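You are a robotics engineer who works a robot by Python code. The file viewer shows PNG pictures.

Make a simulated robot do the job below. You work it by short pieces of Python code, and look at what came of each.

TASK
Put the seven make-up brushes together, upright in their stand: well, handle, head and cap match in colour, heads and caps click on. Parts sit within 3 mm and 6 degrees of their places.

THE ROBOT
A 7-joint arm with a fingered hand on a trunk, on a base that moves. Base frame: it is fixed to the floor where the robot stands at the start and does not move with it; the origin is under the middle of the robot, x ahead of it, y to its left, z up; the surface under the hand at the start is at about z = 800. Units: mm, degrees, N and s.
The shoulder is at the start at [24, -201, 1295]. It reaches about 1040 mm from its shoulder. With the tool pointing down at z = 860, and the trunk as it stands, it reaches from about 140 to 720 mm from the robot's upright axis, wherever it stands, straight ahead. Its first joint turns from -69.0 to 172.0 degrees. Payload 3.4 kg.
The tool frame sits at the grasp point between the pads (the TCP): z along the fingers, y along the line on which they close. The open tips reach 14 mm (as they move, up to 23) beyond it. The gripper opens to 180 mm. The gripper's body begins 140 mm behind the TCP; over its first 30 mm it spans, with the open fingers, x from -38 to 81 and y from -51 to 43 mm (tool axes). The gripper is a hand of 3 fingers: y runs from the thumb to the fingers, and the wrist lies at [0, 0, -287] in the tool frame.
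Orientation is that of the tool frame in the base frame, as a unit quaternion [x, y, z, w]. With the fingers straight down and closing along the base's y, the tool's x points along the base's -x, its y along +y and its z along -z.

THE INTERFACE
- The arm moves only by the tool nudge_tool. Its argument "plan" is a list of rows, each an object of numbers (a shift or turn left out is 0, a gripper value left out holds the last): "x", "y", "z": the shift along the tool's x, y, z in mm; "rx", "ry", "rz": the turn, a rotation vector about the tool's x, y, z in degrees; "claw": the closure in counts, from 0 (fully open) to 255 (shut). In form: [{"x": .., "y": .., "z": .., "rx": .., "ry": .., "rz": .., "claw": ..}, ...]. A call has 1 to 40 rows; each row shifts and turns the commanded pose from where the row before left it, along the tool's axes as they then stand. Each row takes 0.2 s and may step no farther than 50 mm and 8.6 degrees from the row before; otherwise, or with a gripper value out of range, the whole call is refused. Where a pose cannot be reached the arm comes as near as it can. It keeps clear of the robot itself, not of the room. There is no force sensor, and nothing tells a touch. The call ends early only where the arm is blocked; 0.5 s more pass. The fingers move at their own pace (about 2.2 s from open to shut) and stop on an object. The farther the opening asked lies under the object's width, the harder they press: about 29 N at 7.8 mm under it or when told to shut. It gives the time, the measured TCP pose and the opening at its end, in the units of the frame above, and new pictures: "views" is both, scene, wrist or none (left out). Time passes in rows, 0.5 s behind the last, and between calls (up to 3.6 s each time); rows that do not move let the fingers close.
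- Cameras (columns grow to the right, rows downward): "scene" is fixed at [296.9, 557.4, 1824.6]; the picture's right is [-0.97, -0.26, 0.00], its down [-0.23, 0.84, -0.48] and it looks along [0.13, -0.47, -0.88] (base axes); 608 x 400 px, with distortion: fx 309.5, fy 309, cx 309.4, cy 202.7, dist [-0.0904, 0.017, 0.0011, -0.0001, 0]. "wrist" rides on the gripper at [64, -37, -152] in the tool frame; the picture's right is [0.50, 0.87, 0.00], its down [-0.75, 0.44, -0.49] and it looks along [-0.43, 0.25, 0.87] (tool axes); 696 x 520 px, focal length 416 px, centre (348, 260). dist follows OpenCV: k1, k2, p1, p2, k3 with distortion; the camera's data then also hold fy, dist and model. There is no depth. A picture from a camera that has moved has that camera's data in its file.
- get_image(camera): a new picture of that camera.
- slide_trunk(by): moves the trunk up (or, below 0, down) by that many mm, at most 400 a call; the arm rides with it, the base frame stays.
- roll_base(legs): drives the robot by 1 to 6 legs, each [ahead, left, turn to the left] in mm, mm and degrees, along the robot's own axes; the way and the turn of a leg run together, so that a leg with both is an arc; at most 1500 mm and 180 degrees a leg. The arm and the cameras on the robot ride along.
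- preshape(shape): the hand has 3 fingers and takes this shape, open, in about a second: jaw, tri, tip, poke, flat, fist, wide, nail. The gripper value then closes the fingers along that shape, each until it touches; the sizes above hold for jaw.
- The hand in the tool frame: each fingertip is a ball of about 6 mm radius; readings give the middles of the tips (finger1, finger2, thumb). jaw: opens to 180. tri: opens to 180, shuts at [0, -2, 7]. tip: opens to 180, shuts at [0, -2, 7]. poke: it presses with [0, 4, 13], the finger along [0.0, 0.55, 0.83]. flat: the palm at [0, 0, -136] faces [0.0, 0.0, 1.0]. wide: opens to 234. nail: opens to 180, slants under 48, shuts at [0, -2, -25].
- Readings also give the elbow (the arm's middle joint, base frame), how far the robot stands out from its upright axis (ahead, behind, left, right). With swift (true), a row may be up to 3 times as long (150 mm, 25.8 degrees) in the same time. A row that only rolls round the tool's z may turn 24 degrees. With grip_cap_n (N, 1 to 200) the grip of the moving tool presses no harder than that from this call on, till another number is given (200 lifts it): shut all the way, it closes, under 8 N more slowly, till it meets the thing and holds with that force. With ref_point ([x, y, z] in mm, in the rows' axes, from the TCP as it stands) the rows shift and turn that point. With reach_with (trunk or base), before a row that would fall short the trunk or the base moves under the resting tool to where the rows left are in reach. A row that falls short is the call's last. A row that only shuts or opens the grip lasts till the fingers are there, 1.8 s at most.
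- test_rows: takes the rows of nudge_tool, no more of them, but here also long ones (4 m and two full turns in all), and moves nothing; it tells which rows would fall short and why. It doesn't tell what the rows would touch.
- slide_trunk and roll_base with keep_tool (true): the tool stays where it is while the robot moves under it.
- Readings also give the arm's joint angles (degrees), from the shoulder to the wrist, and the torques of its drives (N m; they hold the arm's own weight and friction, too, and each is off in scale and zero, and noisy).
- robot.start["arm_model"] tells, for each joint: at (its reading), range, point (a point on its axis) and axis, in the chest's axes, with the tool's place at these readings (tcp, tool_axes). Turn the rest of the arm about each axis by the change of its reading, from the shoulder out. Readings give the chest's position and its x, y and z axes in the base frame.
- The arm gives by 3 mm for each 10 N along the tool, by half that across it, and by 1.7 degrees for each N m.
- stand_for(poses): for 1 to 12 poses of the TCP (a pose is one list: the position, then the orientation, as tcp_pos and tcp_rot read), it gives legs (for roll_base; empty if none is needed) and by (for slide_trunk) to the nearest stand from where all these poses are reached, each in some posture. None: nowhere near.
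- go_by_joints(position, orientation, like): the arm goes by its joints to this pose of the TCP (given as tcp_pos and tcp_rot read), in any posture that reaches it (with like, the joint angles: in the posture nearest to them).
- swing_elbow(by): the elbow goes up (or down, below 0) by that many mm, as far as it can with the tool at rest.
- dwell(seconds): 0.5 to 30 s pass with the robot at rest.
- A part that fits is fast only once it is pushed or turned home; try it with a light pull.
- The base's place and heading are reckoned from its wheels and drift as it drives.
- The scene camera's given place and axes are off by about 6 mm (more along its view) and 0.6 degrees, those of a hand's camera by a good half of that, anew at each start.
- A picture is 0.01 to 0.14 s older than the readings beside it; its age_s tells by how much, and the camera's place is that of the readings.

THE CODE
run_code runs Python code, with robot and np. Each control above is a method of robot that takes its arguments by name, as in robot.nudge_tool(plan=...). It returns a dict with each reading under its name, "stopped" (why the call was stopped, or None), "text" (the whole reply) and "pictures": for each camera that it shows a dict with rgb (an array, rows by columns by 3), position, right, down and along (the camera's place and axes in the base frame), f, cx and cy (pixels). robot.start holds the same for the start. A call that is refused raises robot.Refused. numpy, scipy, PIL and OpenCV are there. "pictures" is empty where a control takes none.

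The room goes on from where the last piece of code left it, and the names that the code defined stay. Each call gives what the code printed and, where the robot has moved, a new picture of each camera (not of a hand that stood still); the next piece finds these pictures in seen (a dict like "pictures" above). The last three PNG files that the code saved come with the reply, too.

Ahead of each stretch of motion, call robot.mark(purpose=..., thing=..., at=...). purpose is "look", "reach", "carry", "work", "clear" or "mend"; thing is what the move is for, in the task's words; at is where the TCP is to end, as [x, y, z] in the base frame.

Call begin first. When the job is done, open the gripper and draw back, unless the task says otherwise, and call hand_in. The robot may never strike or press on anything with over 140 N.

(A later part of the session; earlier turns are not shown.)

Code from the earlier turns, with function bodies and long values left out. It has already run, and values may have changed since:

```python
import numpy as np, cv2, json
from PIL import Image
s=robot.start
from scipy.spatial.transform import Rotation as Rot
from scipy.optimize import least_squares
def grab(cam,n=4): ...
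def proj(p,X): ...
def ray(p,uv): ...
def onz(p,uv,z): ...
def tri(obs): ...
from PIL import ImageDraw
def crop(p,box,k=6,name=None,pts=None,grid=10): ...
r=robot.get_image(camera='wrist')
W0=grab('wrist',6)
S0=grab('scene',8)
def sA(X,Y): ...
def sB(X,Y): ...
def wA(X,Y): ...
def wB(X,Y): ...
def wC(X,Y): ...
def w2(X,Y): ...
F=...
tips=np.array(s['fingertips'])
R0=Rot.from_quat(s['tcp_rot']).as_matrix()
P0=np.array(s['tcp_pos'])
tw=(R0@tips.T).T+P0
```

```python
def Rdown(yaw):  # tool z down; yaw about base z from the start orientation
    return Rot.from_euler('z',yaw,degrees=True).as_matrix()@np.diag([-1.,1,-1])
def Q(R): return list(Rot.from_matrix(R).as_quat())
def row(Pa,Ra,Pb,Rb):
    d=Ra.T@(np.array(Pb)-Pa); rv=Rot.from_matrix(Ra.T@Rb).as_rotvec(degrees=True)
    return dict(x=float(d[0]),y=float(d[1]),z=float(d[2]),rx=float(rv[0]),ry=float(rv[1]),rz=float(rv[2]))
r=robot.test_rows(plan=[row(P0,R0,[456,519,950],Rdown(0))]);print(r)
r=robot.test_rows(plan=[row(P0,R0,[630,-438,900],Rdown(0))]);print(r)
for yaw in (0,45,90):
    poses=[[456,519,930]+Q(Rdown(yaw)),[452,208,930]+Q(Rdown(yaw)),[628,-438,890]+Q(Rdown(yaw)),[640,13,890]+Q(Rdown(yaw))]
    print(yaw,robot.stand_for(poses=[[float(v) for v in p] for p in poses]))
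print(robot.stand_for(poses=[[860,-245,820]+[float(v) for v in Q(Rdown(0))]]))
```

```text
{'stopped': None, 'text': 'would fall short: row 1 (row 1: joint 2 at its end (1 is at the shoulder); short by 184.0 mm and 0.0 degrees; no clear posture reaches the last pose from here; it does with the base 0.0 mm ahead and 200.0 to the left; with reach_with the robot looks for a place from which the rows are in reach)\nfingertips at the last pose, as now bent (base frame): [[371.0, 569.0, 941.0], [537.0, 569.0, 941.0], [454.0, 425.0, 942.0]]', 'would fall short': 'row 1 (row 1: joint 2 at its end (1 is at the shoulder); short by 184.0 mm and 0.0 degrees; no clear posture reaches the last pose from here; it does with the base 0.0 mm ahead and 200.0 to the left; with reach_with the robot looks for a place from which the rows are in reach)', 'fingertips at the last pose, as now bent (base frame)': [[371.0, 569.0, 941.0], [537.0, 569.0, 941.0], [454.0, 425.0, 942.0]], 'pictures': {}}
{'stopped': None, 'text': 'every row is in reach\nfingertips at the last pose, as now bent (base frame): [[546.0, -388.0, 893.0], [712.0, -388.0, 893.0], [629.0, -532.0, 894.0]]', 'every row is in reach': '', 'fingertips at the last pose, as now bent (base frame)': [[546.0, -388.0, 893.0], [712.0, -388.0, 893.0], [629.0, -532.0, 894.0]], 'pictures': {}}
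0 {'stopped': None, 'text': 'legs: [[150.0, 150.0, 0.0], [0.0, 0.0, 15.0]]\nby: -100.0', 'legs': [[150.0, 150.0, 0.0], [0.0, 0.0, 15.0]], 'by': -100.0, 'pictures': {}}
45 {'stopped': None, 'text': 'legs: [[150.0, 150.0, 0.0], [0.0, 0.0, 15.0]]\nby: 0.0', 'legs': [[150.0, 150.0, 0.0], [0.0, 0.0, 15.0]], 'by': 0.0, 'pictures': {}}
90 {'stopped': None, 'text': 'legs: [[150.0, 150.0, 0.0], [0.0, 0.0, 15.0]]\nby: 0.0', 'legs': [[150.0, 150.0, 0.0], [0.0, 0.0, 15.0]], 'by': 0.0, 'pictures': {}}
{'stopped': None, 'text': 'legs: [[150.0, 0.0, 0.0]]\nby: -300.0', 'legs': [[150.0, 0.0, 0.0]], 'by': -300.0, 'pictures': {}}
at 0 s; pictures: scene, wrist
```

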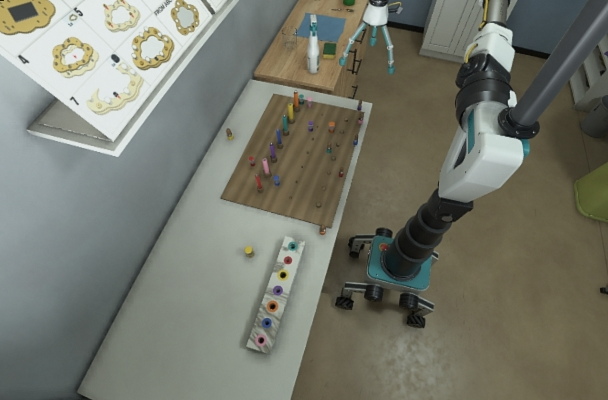

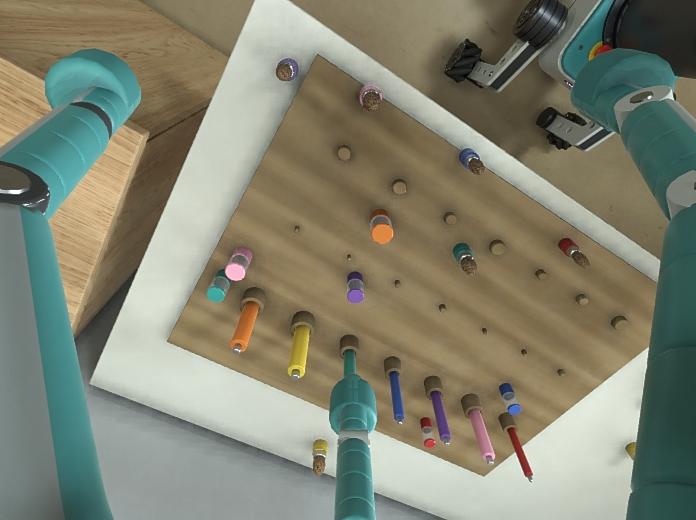

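```python
# wheels / table edge / wall shelf
def sC(X,Y): return (300+X/7-.5,190+Y/7-.5)
for n,uv,z in [('wheelFL',sC(247,800),50),('wheelFL2',sC(365,838),40),('wheelRL',sC(872,965),40),('wheelFR',sC(338,380),50)]:
    print(n,onz(S0,sC(0,0) if 0 else uv,z).round())
for uv in [(372,104),(292,399),(250,80),(78,396),(253,77),(333,92)]: print(uv,onz(S0,uv,800).round())
d=ray(S0,(27,130)); X=S0['position']+d*(925-S0['position'][0])/d[0]; print('shelf wall',X)
for uv in [(118,155),(237,0),(110,140),(0,52)]: print(uv,onz(S0,uv,X[2]).round())
crop(S0,(0,0,300,220),4,'a.png',grid=20)
crop(S0,(400,0,608,230),5,'b.png',grid=20)
am=s['arm_model']
def FK(q):
    R=np.eye(3);t=np.zeros(3);pts=[]
    for i in range(7):
        a=np.array(am['axis'][i]);a/=np.linalg.norm(a);p=np.array(am['point'][i])
        pts.append(R@p+t)
        Ri=Rot.from_rotvec(a*np.radians(q[i]-am['at'][i])).as_matrix()
        t=R@(p-Ri@p)+t;R=R@Ri
    return R@np.array(am['tcp'])+t,R@np.array(am['tool_axes']).T,np.array(pts)
print(FK(am['at'])[0], np.array(s['chest axes']).T@FK(am['at'])[0]+s['chest position'])
```

```text
wheelFL [247. 199.  50.]
wheelFL2 [148. 202.  40.]
wheelRL [-260.  199.   40.]
wheelFR [ 251. -172.   50.]
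(372, 104) [ 300. -574.  800.]
(292, 399) [324. 647. 800.]
(250, 80) [ 911. -585.  800.]
(78, 396) [939. 828. 800.]
(253, 77) [ 904. -610.  800.]
(333, 92) [ 494. -605.  800.]
shelf wall [ 925.          322.61561804 1409.63460974]
(118, 155) [ 704.  331. 1410.]
(237, 0) [ 694. -194. 1410.]
(110, 140) [ 739.  305. 1410.]
(0, 52) [1192.  126. 1410.]
[ 342.2 -439.1 -159.4] [ 344.64726 -446.52532 1127.61849]
at 0 s; pictures: a.png, b.png
```

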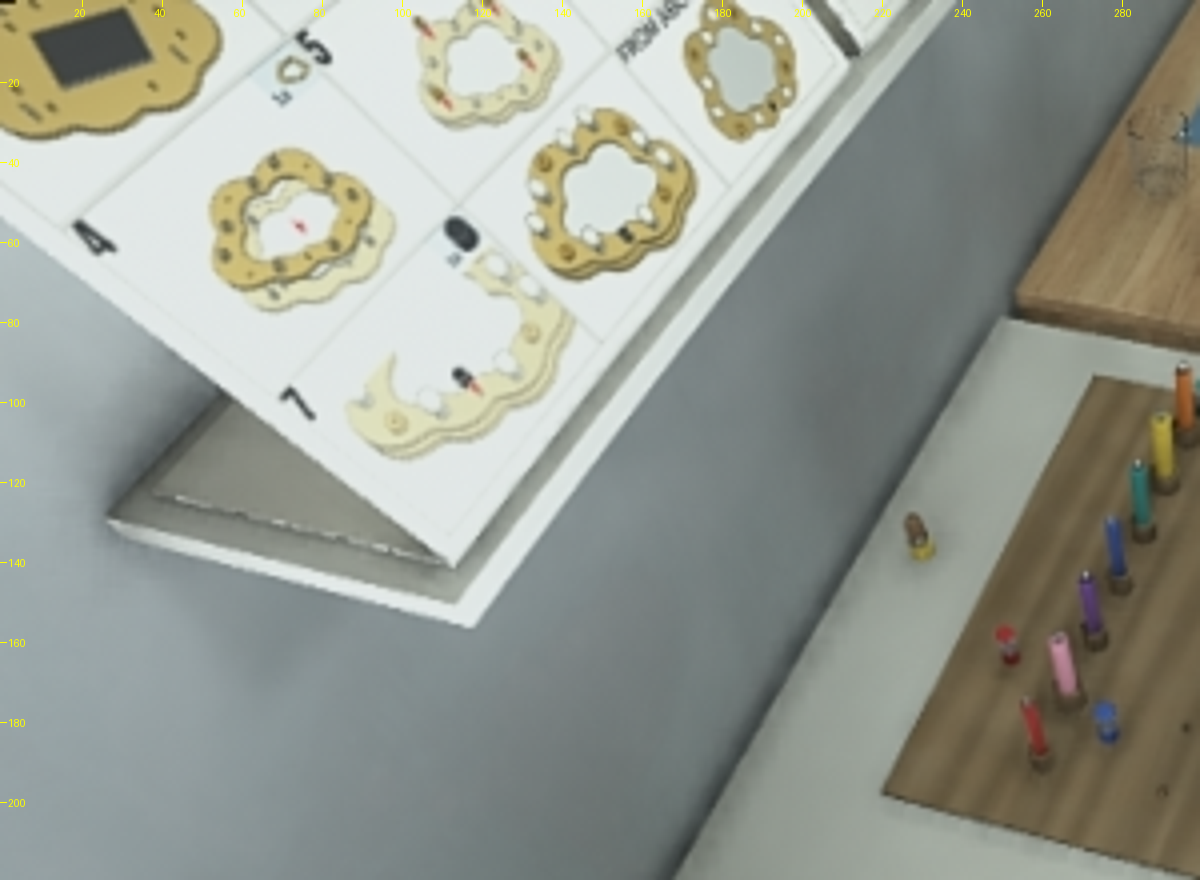

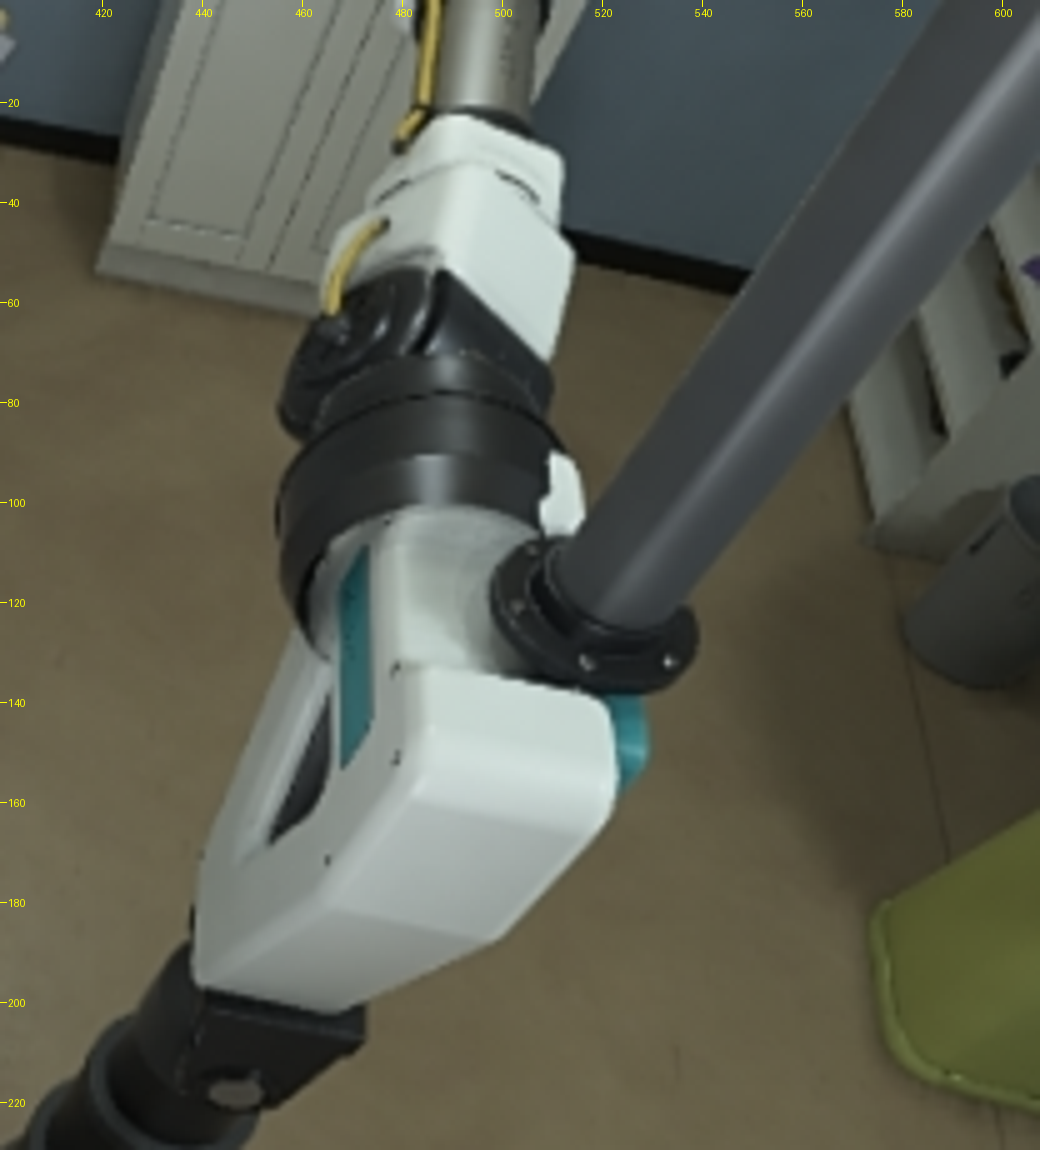

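```python
AX=np.array([np.array(a)/np.linalg.norm(a) for a in am['axis']]);PT=np.array(am['point']);AT=np.array(am['at']);RG=np.array(am['range'])
TC=np.array(am['tcp']);TA=np.array(am['tool_axes']).T
def rod(a,t):
    K=np.array([[0,-a[2],a[1]],[a[2],0,-a[0]],[-a[1],a[0],0]]);return np.eye(3)+np.sin(t)*K+(1-np.cos(t))*K@K
def FKJ(q):
    R=np.eye(3);t=np.zeros(3);pts=[];axs=[]
    for i in range(7):
        pts.append(R@PT[i]+t);axs.append(R@AX[i])
        Ri=rod(AX[i],np.radians(q[i]-AT[i]));t=R@(PT[i]-Ri@PT[i])+t;R=R@Ri
    P=R@TC+t;pts=np.array(pts);axs=np.array(axs)
    J=np.vstack([np.cross(axs,P-pts).T,axs.T*300])
    return P,R@TA,pts,J
def IK(P,R,q0,marg=8,it=60):
    q=np.array(q0,float)
    for i in range(it):
        p,r,pts,J=FKJ(q)
        e=np.r_[P-p,Rot.from_matrix(R@r.T).as_rotvec()*300]
        if np.linalg.norm(e)<.5:break
        lo=RG[:,0]+marg;hi=RG[:,1]-marg
        dq=np.degrees(J.T@np.linalg.solve(J@J.T+400*np.eye(6),e))
        fr=~(((q<=lo+1e-6)&(dq<0))|((q>=hi-1e-6)&(dq>0)))
        Jf=J*fr;dq=np.degrees(Jf.T@np.linalg.solve(Jf@Jf.T+400*np.eye(6),e))
        m=np.abs(dq).max()
        if m>15:dq*=15/m
        q=np.clip(q+dq,lo,hi)
    return q,np.linalg.norm(e),pts
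CH=np.array(s['chest position']);CA=np.array(s['chest axes']).T
def tochest(P,R,b,dz=0):
    Rb=Rot.from_euler('z',b[2],degrees=True).as_matrix()
    Pl=Rb.T@(np.array(P,float)-[b[0],b[1],dz]);return CA.T@(Pl-CH),CA.T@Rb.T@R
T={'wpi':(456,519,930),'wpiH':(456,519,1020),'wte':(452,208,930),'Hor':(628,-438,890),'HorH':(628,-438,1000),'Cte':(618,-487,835),'hpu':(335,-520,818),'hye':(860,-245,818),'Cre':(712,-96,835),'hor':(369,117,818),'hre':(350,-130,818)}
for b in [(30,150,0),(0,150,15),(0,100,30),(0,50,45),(0,0,60),(0,100,60),(0,-50,75),(50,-100,90),(50,0,90),(150,150,15),(150,100,30)]:
  for dz in (0,-100):
    out=[]
    for k,P in T.items():
        q,e,pts=IK(*tochest(P,Rdown(b[2]*0.5),b,dz),AT)
        if e>1: out.append(f'{k}:{e:.0f}')
    print(b,dz,out)
```

```text
(30, 150, 0) 0 ['wpi:421', 'wpiH:447', 'wte:171', 'hye:78', 'hre:65']
(30, 150, 0) -100 ['wpi:380', 'wpiH:430', 'wte:126', 'hye:62', 'hor:109', 'hre:91']
(0, 150, 15) 0 ['wpi:303', 'wpiH:278', 'wte:72', 'hye:65', 'hor:2', 'hre:31']
(0, 150, 15) -100 ['wpi:276', 'wpiH:308', 'wte:40', 'hye:49', 'hor:124', 'hre:69']
(0, 100, 30) 0 ['wpi:251', 'wpiH:225', 'hye:24', 'hor:24', 'hre:5']
(0, 100, 30) -100 ['wpi:222', 'wpiH:207', 'hye:8', 'hor:65', 'hre:94']
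(0, 50, 45) 0 ['wpi:191', 'wpiH:164', 'hor:34', 'hre:75']
(0, 50, 45) -100 ['wpi:161', 'wpiH:148', 'hor:93', 'hre:111']
(0, 0, 60) 0 ['wpiH:100', 'hpu:51', 'hor:80', 'hre:100']
(0, 0, 60) -100 ['wpi:98', 'wpiH:85', 'wte:3', 'HorH:14', 'hpu:56', 'hor:85', 'hre:134']
(0, 100, 60) 0 ['wpiH:29', 'wte:48', 'hpu:62', 'hor:35', 'hre:60']
(0, 100, 60) -100 ['wpi:27', 'wpiH:13', 'wte:48', 'HorH:5', 'hpu:40', 'hor:122', 'hre:97']
(0, -50, 75) 0 ['wpiH:37', 'wte:17', 'HorH:125', 'hpu:145', 'hor:51', 'hre:128']
(0, -50, 75) -100 ['wpi:35', 'wpiH:22', 'wte:14', 'Hor:124', 'HorH:108', 'hpu:95', 'hor:91', 'hre:145']
(50, -100, 90) 0 ['wte:33', 'Hor:26', 'HorH:409', 'Cte:76', 'hor:71', 'hre:182']
(50, -100, 90) -100 ['wte:32', 'Hor:399', 'HorH:417', 'Cte:58', 'hpu:193', 'hor:111', 'hre:168']
(50, 0, 90) 0 ['wte:78', 'Hor:86', 'HorH:517', 'Cte:146', 'hor:106', 'hre:215']
(50, 0, 90) -100 ['wte:83', 'Hor:105', 'HorH:528', 'Cte:133', 'hpu:271', 'hor:144', 'hre:148']
(150, 150, 15) 0 ['wpi:356', 'wpiH:320', 'wte:204', 'hor:211', 'hre:103']
(150, 150, 15) -100 ['wpi:309', 'wpiH:322', 'wte:94', 'hor:188', 'hre:141']
(150, 100, 30) 0 ['wpi:271', 'wpiH:244', 'wte:191', 'hor:211', 'hre:140']
(150, 100, 30) -100 ['wpi:241', 'wpiH:225', 'wte:160', 'hor:233', 'hre:176']
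at 0 s; pictures: none, as the robot has not moved
```

```python
rng=np.random.default_rng(0)
seeds=[AT,[60,40,0,90,0,-60,0],[80,20,-60,80,90,-80,0],[70,50,-70,90,90,-80,0],[100,10,-80,60,100,-80,0],[40,60,-40,100,100,-80,-50]]
def IKm(P,R,marg=8):
    best=None
    for sd in seeds:
        q,e,pts=IK(P,R,sd,marg)
        if best is None or e<best[1]:best=(q,e,pts)
        if e<1:break
    return best
for b in [(30,200,0),(0,150,15),(0,100,30),(0,150,30),(0,50,45),(0,100,45),(0,0,60),(0,100,60),(-50,100,45)]:
  for dz in (0,-100):
    out=[]
    for k,P in T.items():
        q,e,pts=IKm(*tochest(P,Rdown(b[2]*0.5),b,dz))
        if e>1: out.append(f'{k}:{e:.0f}')
    print(b,dz,out)
b=(0,100,45)
for k,P in T.items():
    q,e,pts=IKm(*tochest(P,Rdown(20),b,0));print(k,q.round(),round(e),(pts[3]+CH).round())
```

```text
(30, 200, 0) 0 ['wpi:31', 'wpiH:27', 'Cte:7', 'hye:88', 'hre:8']
(30, 200, 0) -100 ['wpi:27', 'wpiH:30', 'hye:69', 'hor:37', 'hre:47']
(0, 150, 15) 0 ['hye:63', 'hor:2', 'hre:31']
(0, 150, 15) -100 ['hye:48', 'hor:40', 'hre:69']
(0, 100, 30) 0 ['hye:24', 'hor:20', 'hre:5']
(0, 100, 30) -100 ['hye:8', 'hor:59', 'hre:94']
(0, 150, 30) 0 ['hye:34', 'hor:37']
(0, 150, 30) -100 ['hye:20', 'hor:78', 'hre:76']
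(0, 50, 45) 0 ['hor:34', 'hre:16']
(0, 50, 45) -100 ['hor:74', 'hre:111']
(0, 100, 45) 0 ['wte:12', 'hye:3', 'hor:54', 'hre:1']
(0, 100, 45) -100 ['wte:16', 'hor:96', 'hre:98']
(0, 0, 60) 0 ['hor:44', 'hre:29']
(0, 0, 60) -100 ['wte:3', 'HorH:14', 'hpu:10', 'hor:85', 'hre:129']
(0, 100, 60) 0 ['wte:48', 'hor:35']
(0, 100, 60) -100 ['wte:48', 'HorH:5', 'hpu:9', 'hor:122', 'hre:95']
(-50, 100, 45) 0 ['hye:41', 'hor:26']
(-50, 100, 45) -100 ['hye:27', 'hor:67', 'hre:67']
wpi [  65.   17.  -66.   87.   64. -104.   -3.] 0 [ 371. -289. 1153.]
wpiH [  77.   19.  -69.   89.   76. -106.    1.] 0 [ 390. -300. 1225.]
wte [  35.   56.  -41.  136.   70. -107.   -1.] 12 [ 178. -515. 1131.]
Hor [  54.  117.  -97.   85.  114.  -53. -106.] 0 [ -95. -559. 1381.]
HorH [  54.  125.  -84.   88.  113.  -67. -105.] 0 [-130. -536. 1414.]
Cte [  61.  111. -110.   72.  121.  -50. -117.] 0 [ -77. -572. 1342.]
hpu [  62.  139. -130.  104.  109.  -29. -120.] 0 [-228. -472. 1411.]
hye [  58.   63.  -65.   20.   90.  -75. -111.] 3 [ 198. -533. 1204.]
Cre [ 24.  93. -52.  99.  88. -61. -57.] 0 [  44. -587. 1300.]
hor [ -10.   30.  -14.  136.   34. -107.  -27.] 54 [  36. -465. 1015.]
hre [-58. 135. -52. 136. -54. -34. 103.] 1 [ 252. -489. 1418.]
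at 0 s; pictures: none, as the robot has not moved
```

```python
import time;t0=time.time()
T={'wpi':(456,519,900),'wpiH':(456,519,1020),'wte':(452,208,900),'wteH':(452,208,1020),'Hor':(628,-438,890),'HorH':(628,-438,1000),'Cte':(618,-487,835),'hpu':(335,-520,818),'hye':(860,-245,818),'Cre':(712,-96,835),'hor':(369,117,818),'hre':(350,-130,818),'hbl':(328,-305,818)}
seeds=[[60,40,-40,100,70,-90,0],AT,[20,70,-40,120,70,-80,-30]]
for th in (15,25,35,45,60):
  bx=295-(256*np.cos(np.radians(th))+238*np.sin(np.radians(th)))
  for by in (50,120,190):
    for dz in (0,60):
        b=(bx,by,th);out=[]
        for k,P in T.items():
            q,e,pts=IKm(*tochest(P,Rdown(th*0.5),b,dz),marg=5)
            if e>1: out.append(f'{k}:{e:.0f}')
        print(np.round(b),dz,out)
print(time.time()-t0)
```

```text
[-14.  50.  15.] 0 ['wpi:56', 'wpiH:56', 'hye:59', 'hre:16']
[-14.  50.  15.] 60 ['wpi:65', 'wpiH:56', 'hye:73']
[-14. 120.  15.] 0 ['hye:65', 'hre:11']
[-14. 120.  15.] 60 ['wpi:5', 'hye:78']
[-14. 190.  15.] 0 ['Cte:4', 'hye:81']
[-14. 190.  15.] 60 ['Cte:19', 'hye:96']
[-38.  50.  25.] 0 ['wpi:12', 'wpiH:7', 'hye:54', 'hre:21']
[-38.  50.  25.] 60 ['wpi:19', 'wpiH:8', 'hye:68']
[-38. 120.  25.] 0 ['hye:65']
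[-38. 120.  25.] 60 ['hye:74']
[-38. 190.  25.] 0 ['Cte:8', 'hye:76']
[-38. 190.  25.] 60 ['Cte:24', 'hye:89']
[-51.  50.  35.] 0 ['hye:45']
[-51.  50.  35.] 60 ['hye:60']
[-51. 120.  35.] 0 ['hye:56']
[-51. 120.  35.] 60 ['hye:71']
[-51. 190.  35.] 0 ['Cte:10', 'hye:75', 'hor:11']
[-51. 190.  35.] 60 ['Cte:27', 'hye:89']
[-54.  50.  45.] 0 ['hye:35']
[-54.  50.  45.] 60 ['hye:48']
[-54. 120.  45.] 0 ['hye:48', 'hor:14']
[-54. 120.  45.] 60 ['hye:59']
[-54. 190.  45.] 0 ['wteH:6', 'Cte:13', 'hye:73', 'hor:36']
[-54. 190.  45.] 60 ['wteH:3', 'Cte:25', 'hye:83']
[-39.  50.  60.] 0 ['hye:10', 'hor:30']
[-39.  50.  60.] 60 ['hye:29']
[-39. 120.  60.] 0 ['wte:14', 'wteH:21', 'hye:26']
[-39. 120.  60.] 60 ['wteH:24', 'hye:43']
[-39. 190.  60.] 0 ['wte:33', 'wteH:39', 'Cte:21', 'hye:48']
[-39. 190.  60.] 60 ['wteH:40', 'Cte:33', 'hye:63']
19.29159951210022
at 0 s; pictures: none, as the robot has not moved
```

```python
heads0={'pu':(wC(112,118),),'pi':(wC(443,222),),'bl':(wC(835,468),),'te':(wC(810,846),),'re':(wC(1228,825),),'ye':((319.6,444.5),)}
for k,v in heads0.items(): print(k,onz(W0,v[0],808).round(1))
print(tri([(S0,(230.2,137)),(W0,(319.6,447))]))
def emu(b,pts,yaw=30):
    Rb=Rot.from_euler('z',b[2],degrees=True).as_matrix()
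    P,R=P0,R0;rows=[]
    for X in pts:
        Pn=Rb.T@(np.array(X,float)-[b[0],b[1],0]);Rn=Rb.T@Rdown(yaw)
        rows.append(row(P,R,Pn,Rn));P,R=Pn,Rn
    return robot.test_rows(plan=rows)['text'].split('\n')[0]
for b in [(-60,85,35),(-55,110,30)]:
    print(b)
    print(emu(b,[(640,13,980),(640,13,890),(640,13,1010),(453,260,1010),(453,260,890),(453,260,980),(636,-61,980),(636,-61,890),(636,-61,1010),(456,519,1010),(456,519,890),(456,519,1000)]))
    print(emu(b,[(456,519,1000),(628,-438,1000),(628,-438,890),(628,-438,1010),(455,415,1010),(455,415,890)]))
    print(emu(b,[(456,400,1000),(335,-520,960),(335,-520,818),(335,-520,1000),(455,362,1000),(455,362,920)]))
    print(emu(b,[(456,400,1000),(369,117,960),(369,117,818),(369,117,1000),(455,415,1000),(350,-130,960),(350,-130,818),(350,-130,1000),(452,208,1000),(452,208,890)]))
    print(emu(b,[(456,400,1000),(618,-487,960),(618,-487,830),(618,-487,1030),(452,208,1030),(712,-96,950),(712,-96,830)]))
```

```text
pu [ 349.  -523.5  808. ]
pi [ 327.9 -437.2  808. ]
bl [ 328.1 -307.2  808. ]
te [ 428.4 -238.5  808. ]
re [ 356.3 -128.6  808. ]
ye [ 853.2 -217.2  808. ]
(array([ 860.47428996, -212.11978915,  804.67788906]), [array([-0.3, -0.3]), array([ 0.7, -0.9])])
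(-60, 85, 35)
every row is in reach
every row is in reach
would fall short: row 2, 3, 4, 5 (row 2: joint 4 at its end (1 is at the shoulder); short by 583.0 mm and 0.0 degrees; another posture of the arm reaches the last pose; with reach_with the robot looks for a place from which the rows are in reach)
would fall short: row 2, 4, 6, 7, 8, 9 (row 2: joint 4 at its end (1 is at the shoulder); short by 13.0 mm and 0.0 degrees; another posture of the arm reaches the last pose; with reach_with the robot looks for a place from which the rows are in reach)
every row is in reach
(-55, 110, 30)
every row is in reach
every row is in reach
would fall short: row 2, 3, 5 (row 2: joint 4 at its end (1 is at the shoulder); short by 574.0 mm and 0.0 degrees; another posture of the arm reaches the last pose; with reach_with the robot looks for a place from which the rows are in reach)
would fall short: row 2, 4, 6, 7, 8, 9 (row 2: joint 4 at its end (1 is at the shoulder); short by 13.0 mm and 0.0 degrees; another posture of the arm reaches the last pose; with reach_with the robot looks for a place from which the rows are in reach)
every row is in reach
at 0 s; pictures: scene, wrist
```

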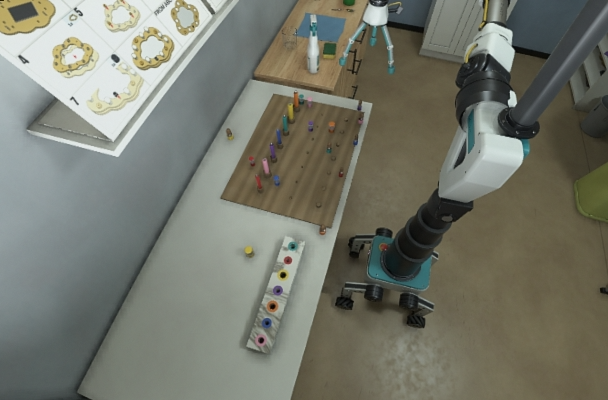

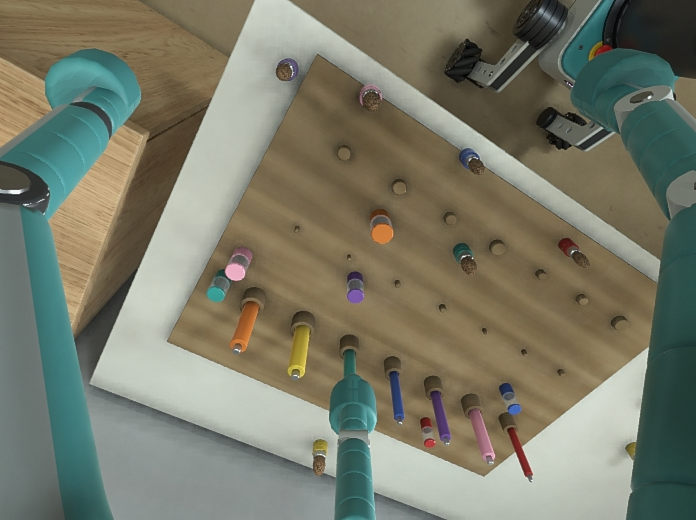

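```python
def emu(b,pts,yaw=30,dz=0):
    Rb=Rot.from_euler('z',b[2],degrees=True).as_matrix()
    P,R=P0,R0;rows=[]
    for X in pts:
        Pn=Rb.T@(np.array(X,float)-[b[0],b[1],dz]);Rn=Rb.T@Rdown(yaw)
        rows.append(row(P,R,Pn,Rn));P,R=Pn,Rn
    return robot.test_rows(plan=rows)['text'].split('\n')[0][:150]
for b,dz in [((-45,0,60),0),((-45,0,60),-100),((-55,0,50),-150),((-35,-20,68),-50),((70,60,20),-80)]:
  for yaw in (30,90):
    print(b,dz,yaw)
    print('  ',emu(b,[(640,13,980),(640,13,890),(640,13,1010),(453,260,1010),(453,260,890),(453,260,980),(636,-61,980),(636,-61,890),(636,-61,1010),(456,519,1010),(456,519,890),(456,519,1000)],yaw,dz))
    print('  ',emu(b,[(456,519,1000),(630,0,1000),(628,-438,1000),(628,-438,890),(628,-438,1010),(630,0,1010),(452,208,1010),(452,208,890)],yaw,dz))
    print('  ',emu(b,[(456,400,1000),(857,-215,900),(857,-215,815),(857,-215,900),(454,312,1000)],yaw,dz))
```

```text
(-45, 0, 60) 0 30
   every row is in reach
   every row is in reach
   every row is in reach
(-45, 0, 60) 0 90
   every row is in reach
   every row is in reach
   every row is in reach
(-45, 0, 60) -100 30
   every row is in reach
   every row is in reach
   every row is in reach
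(-45, 0, 60) -100 90
   every row is in reach
   every row is in reach
   every row is in reach
(-55, 0, 50) -150 30
   every row is in reach
   every row is in reach
   every row is in reach
(-55, 0, 50) -150 90
   every row is in reach
   every row is in reach
   every row is in reach
(-35, -20, 68) -50 30
   every row is in reach
   would fall short: row 4 (row 4: joint 2, 6 at its end (1 is at the shoulder); short by 25.0 mm and 0.0 degrees; another posture of the arm reaches the
   every row is in reach
(-35, -20, 68) -50 90
   every row is in reach
   would fall short: row 4 (row 4: joint 2, 6, 7 at its end (1 is at the shoulder); short by 25.0 mm and 0.0 degrees; another posture of the arm reaches 
   every row is in reach
(70, 60, 20) -80 30
   every row is in reach
   every row is in reach
   every row is in reach
(70, 60, 20) -80 90
   every row is in reach
   every row is in reach
   every row is in reach
at 0 s; pictures: scene, wrist
```

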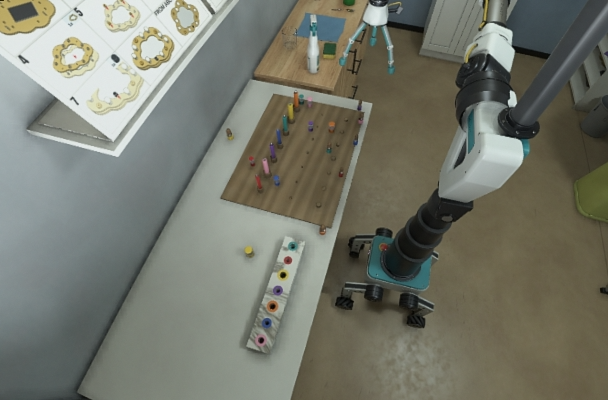

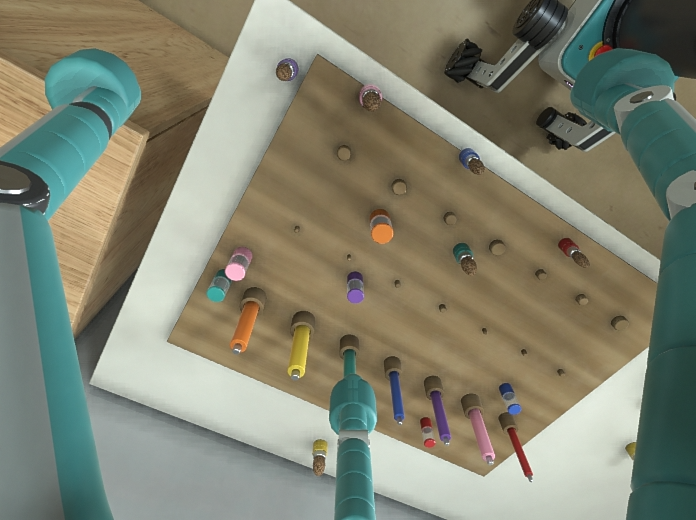

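```python
robot.mark(purpose='reach',thing='red handle',at=[521,73,1124])
r=robot.roll_base(legs=[[-41,23.5,60]])
print(r['text'])
last=r
print({k:v for k,v in r['pictures']['scene'].items() if k!='rgb'})
```

```text
time_s: 3.3
tcp_pos: [522.6, 72.5, 1122.3]
tcp_rot: [-0.5, 0.866, 0.001, -0.001]
gripper_width: 180.0
shape: jaw
fingertips: [[82.4, 48.5, 6.7], [-82.8, 48.2, 7.6], [0.2, -95.8, 6.9]]
joint angles: [30.9, 106.8, -16.7, 132.0, 110.1, -90.9, -54.6]
joint torques: [4.81, 14.95, 9.22, -1.5, -0.83, -0.11, 0.02]
elbow: [448.6, -286.3, 1396.6]
trunk travel left (down, up): [-401.0, 142.0]
robot x, y, heading: [-42.1, 1.8, 60.1]
stands out: [439.0, 278.0, 249.0, 662.0]
chest position: [-34.9, 1.1, 1294.4]
chest axes: [[0.5015, 0.865, -0.0157], [-0.8651, 0.5016, 0.0058], [0.0129, 0.0107, 0.9999]]
{'position': array([ 296.9,  557.4, 1824.6]), 'right': array([-0.9654, -0.2609,  0.    ]), 'down': array([-0.2284,  0.845 , -0.4835]), 'along': array([ 0.1261, -0.4667, -0.8754]), 'f': 309.5, 'cx': 309.4, 'cy': 202.7, 'fy': 309.0, 'dist': array([-0.0904,  0.017 ,  0.0011, -0.0001,  0.    ]), 'model': 'radial', 'age_s': 0.028}
at 3 s; pictures: scene, wrist
```

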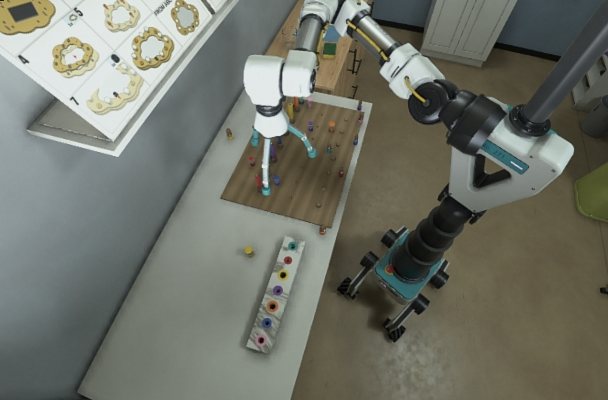

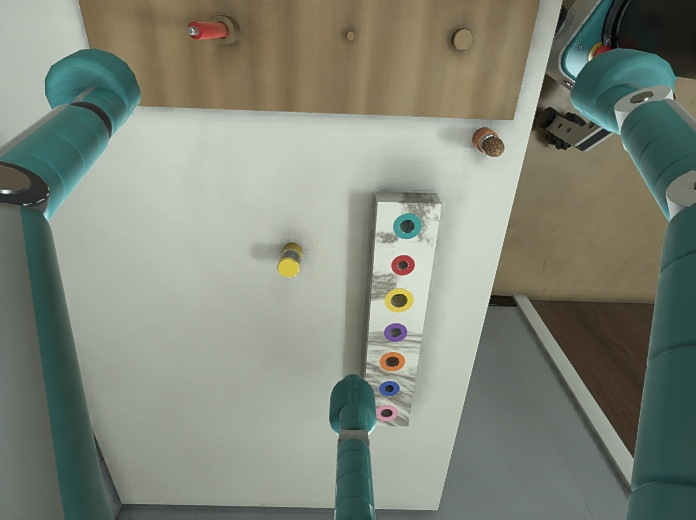

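```python
def pose(r): return np.array(r['tcp_pos'],float),Rot.from_quat(r['tcp_rot']).as_matrix()
W1=grab('wrist',4); S1=grab('scene',4)
P1,R1=pose(last)
print(R1.T@(W1['position']-P1),R1.T@W1['right'],R1.T@W1['down'],R1.T@W1['along'])
print(seen['wrist']['position'],W1['position'])
r=robot.get_image(camera='wrist');print(r.keys())
crop(W1,(355,180,455,435),5,'a.png')
crop(W1,(175,5,255,55),14,'b.png')
crop(W1,(460,115,520,170),14,'c.png')
```

```text
[  65.20030901  -37.04802702 -151.45409667] [0.49919888 0.86648927 0.00093278] [-0.75446274  0.43515219 -0.49146537] [-0.42626481  0.24461274  0.87095976]
[ 522.5   -2.6 1273.7] [ 522.5   -2.6 1273.7]
dict_keys(['stopped', 'text', 'taken', 'pictures'])
at 3 s; pictures: a.png, b.png, c.png
```

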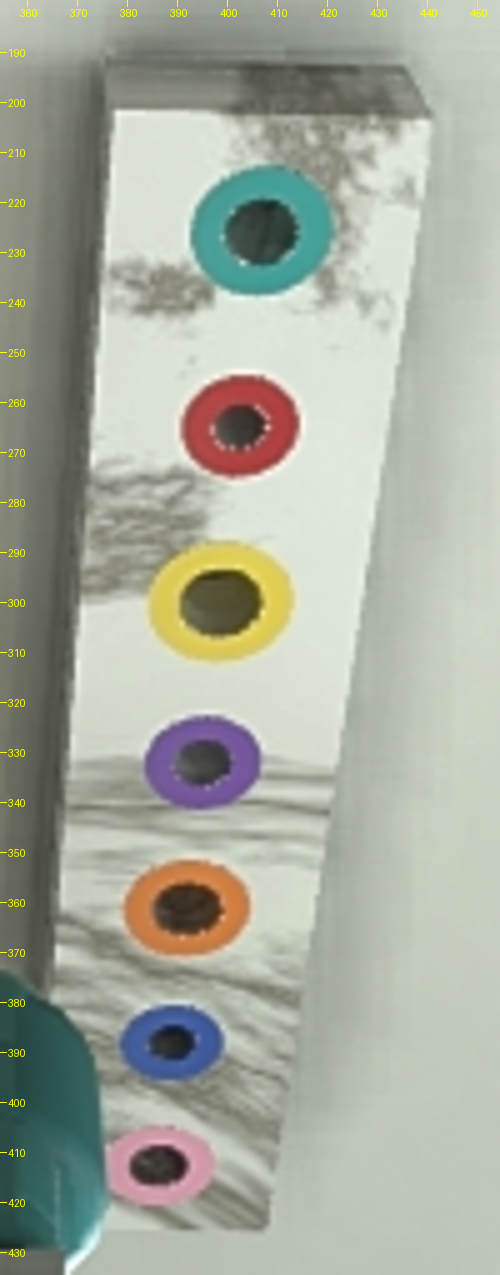

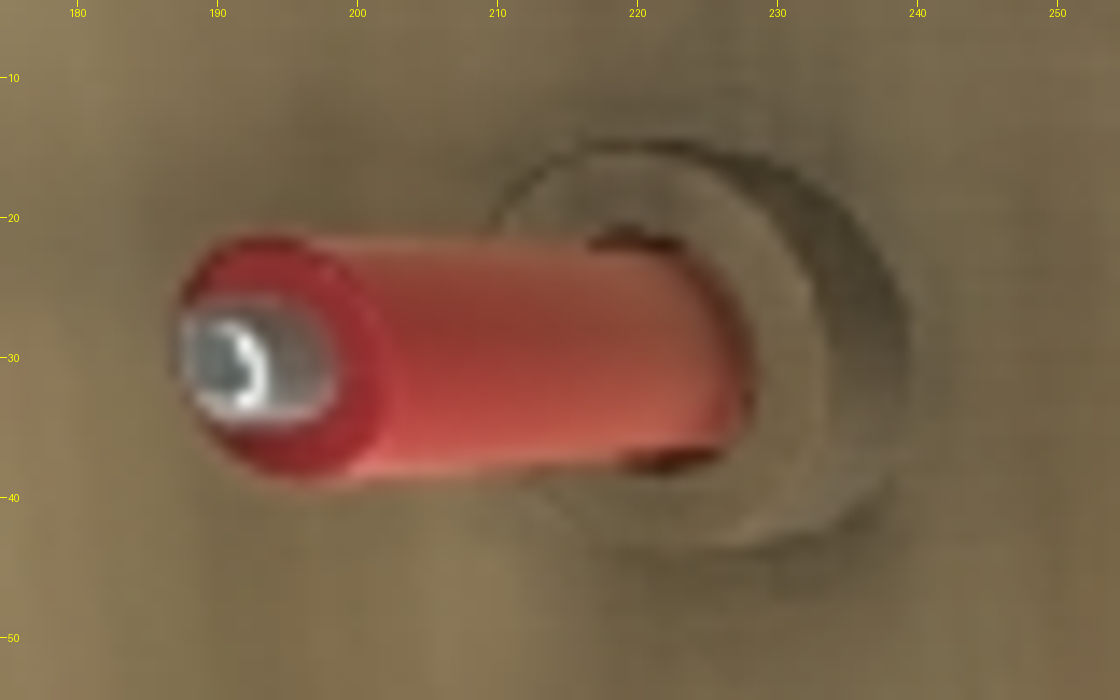

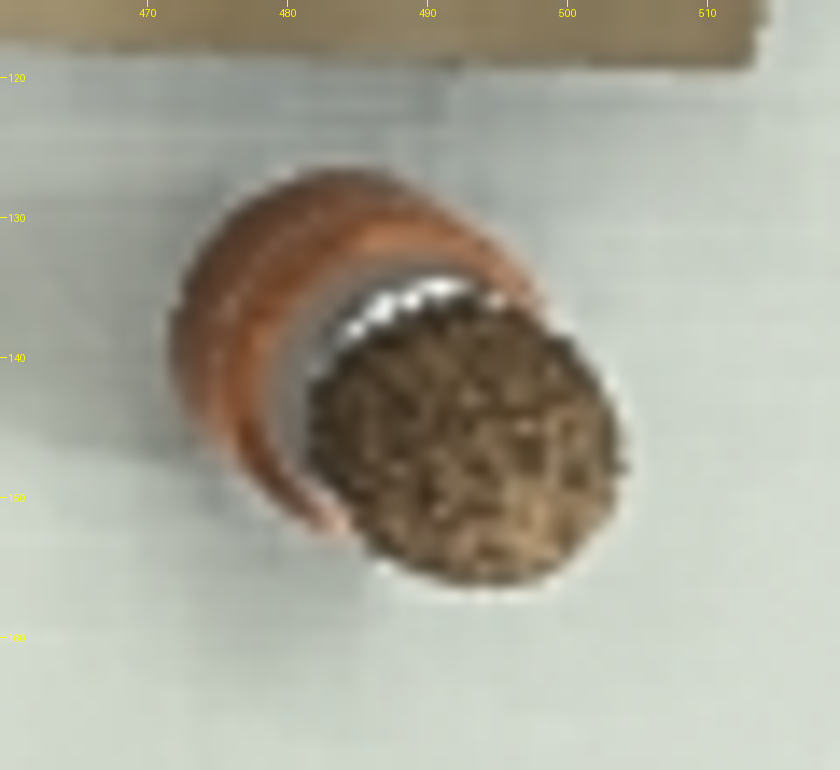

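```python
from scipy.ndimage import map_coordinates,gaussian_filter1d
def img(p): return p['rgbf'] if 'rgbf' in p else p['rgb'].astype(float)
def edges(p,uv,nrm,L=3.0,feat=None,sign=0):
    im=img(p); t=np.arange(-L-1,L+1.01,.25)
    pts=uv[:,None,:]+t[None,:,None]*nrm[:,None,:]
    prof=np.stack([map_coordinates(im[...,c],[pts[...,1],pts[...,0]],order=1,mode='nearest') for c in range(3)],-1)
    if feat is not None: prof=feat(prof)[...,None]
    g=gaussian_filter1d(prof,2.2,axis=1,order=1,mode='nearest')*4
    m=np.linalg.norm(g,axis=2) if not sign else np.maximum(sign*g[...,0],0)
    m[:,:4]=0;m[:,-4:]=0
    i=np.clip(m.argmax(1),5,len(t)-6);k=np.arange(len(uv))
    a,b,c=m[k,i-1],m[k,i],m[k,i+1];den=a-2*b+c
    off=np.where(den<-1e-9,.5*(a-c)/np.minimum(den,-1e-9),0).clip(-1,1)
    tt=t[i]+off*.25
    return uv+tt[:,None]*nrm,b
def circ(c,r,a): return np.array(c)+r*np.stack([np.cos(a),np.sin(a),0*a],1)
def circ_edges(p,c,r,L=3,a=None,**kw):
    if a is None:a=np.linspace(0,2*np.pi,72,endpoint=False)
    uv=proj(p,circ(c,r,a));tg=proj(p,circ(c,r,a+.01))-uv
    n=np.stack([tg[:,1],-tg[:,0]],1);n/=np.linalg.norm(n,axis=1)[:,None]
    n*=np.sign(np.sum(n*(uv-proj(p,c)),1))[:,None]
    return edges(p,uv,n,L,**kw)
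def onzs(p,uv,z): return np.array([onz(p,u,z) for u in uv])
def fitcirc(p,c,r,L=(4,2.5,1.5),a=None,fixr=False,**kw):
    c=np.array(c,float)
    for l in L:
        e,w=circ_edges(p,c,r,l,a,**kw);X=onzs(p,e,c[2])
        f=lambda v:np.hypot(X[:,0]-v[0],X[:,1]-v[1])-(r if fixr else v[2])
        o=least_squares(f,[c[0],c[1],r],loss='cauchy',f_scale=.25)
        c[:2]=o.x[:2]
        if not fixr:r=o.x[2]
    return c,r,np.median(np.abs(o.fun)),e
COL=['te','re','ye','pu','or','bl','pi']
wuv=dict(zip(COL,[(406.5,225.5),(402.3,264.6),(398.5,299.6),(394.8,332),(391.5,361),(388.5,388),(385.8,412.6)]))
suv=dict(zip(COL,[(497,217),(468,301),(438,390),(408,483),(376,578),(341,678),(306,781)]))
for k in COL:
    X,e=tri([(W1,wuv[k]),(S0,sB(*suv[k]))])
    c,r,q,_=fitcirc(W1,onz(W1,wuv[k],840),17)
    c2,r2,q2,_=fitcirc(W1,c,r-8.5,L=(2,1.5))
    print(k,X.round(1),e,c.round(2),round(r,2),round(q,2),c2.round(2),round(r2,2))
print(tri([(W0,wB(1127,1055)),(W1,(190.3,30.2))]))
print(tri([(W0,wC(1443,1138)),(W1,(462.5,39.5))]))
for uv in [(377,202),(440.5,203.5),(407.5,425)]: print(onz(W1,uv,840).round(1))
for uv in [(375.5,192.3),(435.5,193)]: print(onz(W1,uv,800).round(1))
```

```text
te [453.  203.3 827.1] [array([-0.1,  0. ]), array([0., 0.])] [454.59 197.87 840.  ] 16.22 0.12 [454.59 197.9  840.  ] 8.2
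re [454.5 255.9 828.1] [array([ 0.1, -0.1]), array([-0.,  0.])] [456.16 249.41 840.  ] 14.13 0.09 [456.27 249.15 840.  ] 5.8
ye [455.8 308.7 827.7] [array([ 0.3, -0.1]), array([-0.1,  0. ])] [457.85 301.09 840.  ] 18.37 0.15 [457.82 301.09 840.  ] 10.4
pu [456.9 361.8 828. ] [array([ 0.9, -0.3]), array([-0.4,  0. ])] [459.46 352.89 840.  ] 15.65 0.18 [459.48 352.61 840.  ] 7.54
or [458.4 413.9 828.5] [array([ 1.2, -0.4]), array([-0.6,  0. ])] [461.07 404.26 840.  ] 17.61 0.12 [460.97 404.43 840.  ] 9.54
bl [460.1 466.6 829.1] [array([ 1.3, -0.4]), array([-0.6, -0. ])] [462.89 456.2  840.  ] 14.98 0.19 [462.73 456.19 840.  ] 6.66
pi [461.5 518.7 829.8] [array([ 1.4, -0.4]), array([-0.8, -0. ])] [467.92 510.47 840.  ] 12.82 0.96 [464.9 508.  840. ] 8.49
(array([634.70550307,   1.83916269, 925.26419655]), [array([-1.6,  1.2]), array([4.1, 1.8])])
(array([408.86606126,  10.93913926, 821.24042527]), [array([-2.3,  0.6]), array([2.6, 1.4])])
[489.7 168.6 840. ]
[418.9 170.5 840. ]
[430.3 535.5 840. ]
[488.9 172.  800. ]
[416.9 173.  800. ]
at 3 s; pictures: none, as the robot has not moved
```

```python
from scipy.spatial.transform import Slerp
from scipy.interpolate import splprep,splev
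cmd={'P':P1.copy(),'R':R1.copy()}
LOG=[]
def claw(w): return float(np.clip(round(255*(1-w/180)),0,255))
def path(pts,rad=40):
    pts=[np.array(p,float) for p in pts];out=[pts[0]]
    for i in range(1,len(pts)-1):
        a,b,c=pts[i-1],pts[i],pts[i+1];la=np.linalg.norm(b-a);lc=np.linalg.norm(c-b)
        ri=rad[i-1] if hasattr(rad,'__len__') else rad
        d=min(ri,la*(.95 if i==1 else .5),lc*(.95 if i==len(pts)-2 else .5))
        p=b+(a-b)/la*d;q=b+(c-b)/lc*d
        for t in np.linspace(0,1,12): out.append((1-t)**2*p+2*t*(1-t)*b+t*t*q)
    out.append(pts[-1]);return np.array(out)
def mkrows(pts,R=None,w=None,vmax=45,v0=14,v1=10,acc=14,rad=40,wat=0,rfrom=0.):
    Pa,Ra=cmd['P'],cmd['R'];R=Ra if R is None else R
    pp=path([Pa]+list(pts),rad);sl=np.r_[0,np.cumsum(np.linalg.norm(np.diff(pp,axis=0),axis=1))];L=sl[-1]
    ang=np.degrees(Rot.from_matrix(Ra.T@R).magnitude())
    n=1
    while True:
        i=np.arange(n);v=np.minimum(np.minimum(v0+acc*i,v1+acc*i[::-1]),vmax)
        if v.sum()>=L and ang*v.max()/v.sum()/(1-rfrom)<=8: break
        n+=1
    fr=np.cumsum(v)/v.sum();rows=[];S=Slerp([0,1],Rot.from_matrix([Ra,R]))
    P,Rr=Pa,Ra
    for j,f in enumerate(fr):
        Pn=np.array([np.interp(f*L,sl,pp[:,k]) for k in range(3)]);Rn=S(float(np.clip((f-rfrom)/(1-rfrom),0,1))).as_matrix()
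        rw=row(P,Rr,Pn,Rn)
        if w is not None and j>=min(wat,n-1): rw['claw']=claw(w)
        rows.append(rw);P,Rr=Pn,Rn
    return rows,P,Rr
def send(rows,P,R,**kw):
    global last
    r=robot.nudge_tool(plan=rows,**kw);last=r
    cmd['P'],cmd['R']=P,R
    Pm,Rm=pose(r);LOG.append((P.copy(),R.copy(),r))
    print('t',r['time_s'],'stop',r['stopped'],'cmd',P.round(1),'meas-cmd',(Pm-P).round(1),'rot',Rot.from_matrix(Rm@R.T).as_rotvec(degrees=True).round(2),'w',r['gripper_width'],'q',r['joint angles'])
    return r
def go(pts,R=None,w=None,test=True,kw={},**k):
    rows,P,Rr=mkrows(pts,R,w,**k)
    if test:
        t=robot.test_rows(plan=rows)['text']
        if not t.startswith('every'): raise Exception(t)
    return send(rows,P,Rr,**kw)
print(onz(W1,(190.3,30.2),914),onz(W1,(221.3,29.5),822))
c=onz(W1,(190.3,30.2),914)
robot.mark(purpose='reach',thing='red handle',at=[float(c[0]),float(c[1]),890])
r=go([[c[0],c[1],965]],Rdown(30),w=44)
print(r['text'])
```

```text
[6.41165463e+02 7.73115828e-01 9.14000000e+02] [641.99128714   1.08114788 822.        ]
t 6.2 stop None cmd [6.412e+02 8.000e-01 9.650e+02] meas-cmd [-1.3 -0.9  2.4] rot [ 0.06 -0.22  0.02] w 43.2 q [27.1, 108.7, -45.4, 117.9, 96.7, -66.7, -44.7]
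time_s: 6.2
tcp_pos: [639.9, -0.1, 967.4]
tcp_rot: [-0.259, 0.966, 0.0, 0.002]
gripper_width: 43.2
shape: jaw
fingertips: [[24.0, 13.6, 8.1], [-24.3, 13.7, 8.1], [0.6, -28.1, 6.7]]
joint angles: [27.1, 108.7, -45.4, 117.9, 96.7, -66.7, -44.7]
joint torques: [5.61, 19.4, 9.83, -0.37, -0.82, -0.05, 0.03]
elbow: [448.8, -286.1, 1396.5]
joints allow a turn about the tool's z of: [220.0, -120.0]
trunk travel left (down, up): [-401.0, 142.0]
robot x, y, heading: [-42.2, 1.8, 60.1]
stands out: [418.0, 278.0, 249.0, 661.0]
chest position: [-34.6, 0.6, 1294.7]
chest axes: [[0.5018, 0.8649, -0.0158], [-0.8649, 0.5019, 0.0064], [0.0134, 0.0105, 0.9999]]
at 6 s; pictures: scene, wrist
```

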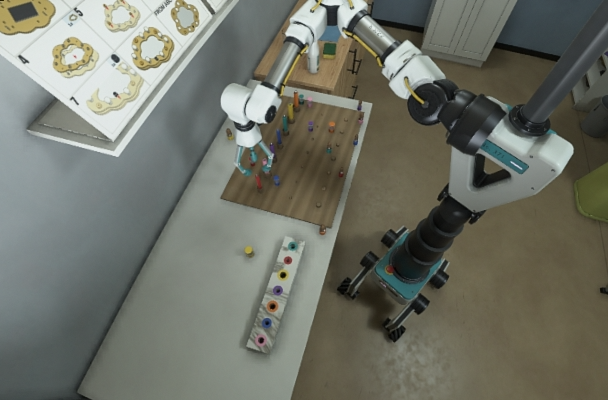

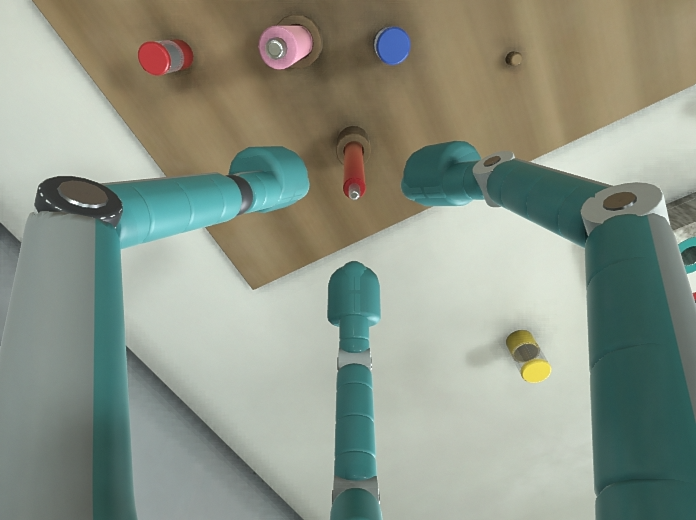

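```python
np.set_printoptions(suppress=True,linewidth=170)
W2=grab('wrist',4);P2,R2=pose(last)
print(R2.T@(W2['position']-P2),R2.T@W2['right'],R2.T@W2['down'],R2.T@W2['along'])
CT={'position':np.array([64,-37,-152.]),'right':np.array([.5,.8660,0]),'down':np.array([-.7537,.4352,-.4925]),'along':np.array([-.4265,.2462,.8703]),'f':415.9,'cx':348.,'cy':260.}
def onplane(p,uv,az):
    n=np.array([-np.sin(np.radians(az)),np.cos(np.radians(az)),0]);d=ray(p,uv);X=p['position']-d*(p['position']@n)/(d@n);return round(np.hypot(X[0],X[1]),1),round(X[2],1)
print([onplane(CT,uv,-90) for uv in [(308,183),(270,179),(240,192),(80,215)]])
print([onplane(CT,uv,30) for uv in [(403,182),(440,174),(492,180),(624,222)]])
tips=np.array(last['fingertips'])
crop(W2,(220,110,520,350),4,'a.png',pts=proj(CT,np.r_[tips,[[0,0,7]]]),grid=20)
crop(W2,(325,120,385,210),12,'b.png')
crop(W2,(130,5,420,85),5,'c.png')
S2=grab('scene',3)
```

```text
[  64.3261425   -37.95241107 -152.41040609] [ 0.50072902  0.86560271 -0.00123091] [-0.75425043  0.43572561 -0.49124151] [-0.42469241  0.24684769  0.87099191]
[(np.float64(21.3), np.float64(31.7)), (np.float64(37.2), np.float64(13.6)), (np.float64(44.4), np.float64(-11.5)), (np.float64(71.4), np.float64(-63.4))]
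[(np.float64(27.8), np.float64(23.5)), (np.float64(42.9), np.float64(11.3)), (np.float64(56.3), np.float64(-16.0)), (np.float64(71.1), np.float64(-67.0))]
at 6 s; pictures: a.png, b.png, c.png
```

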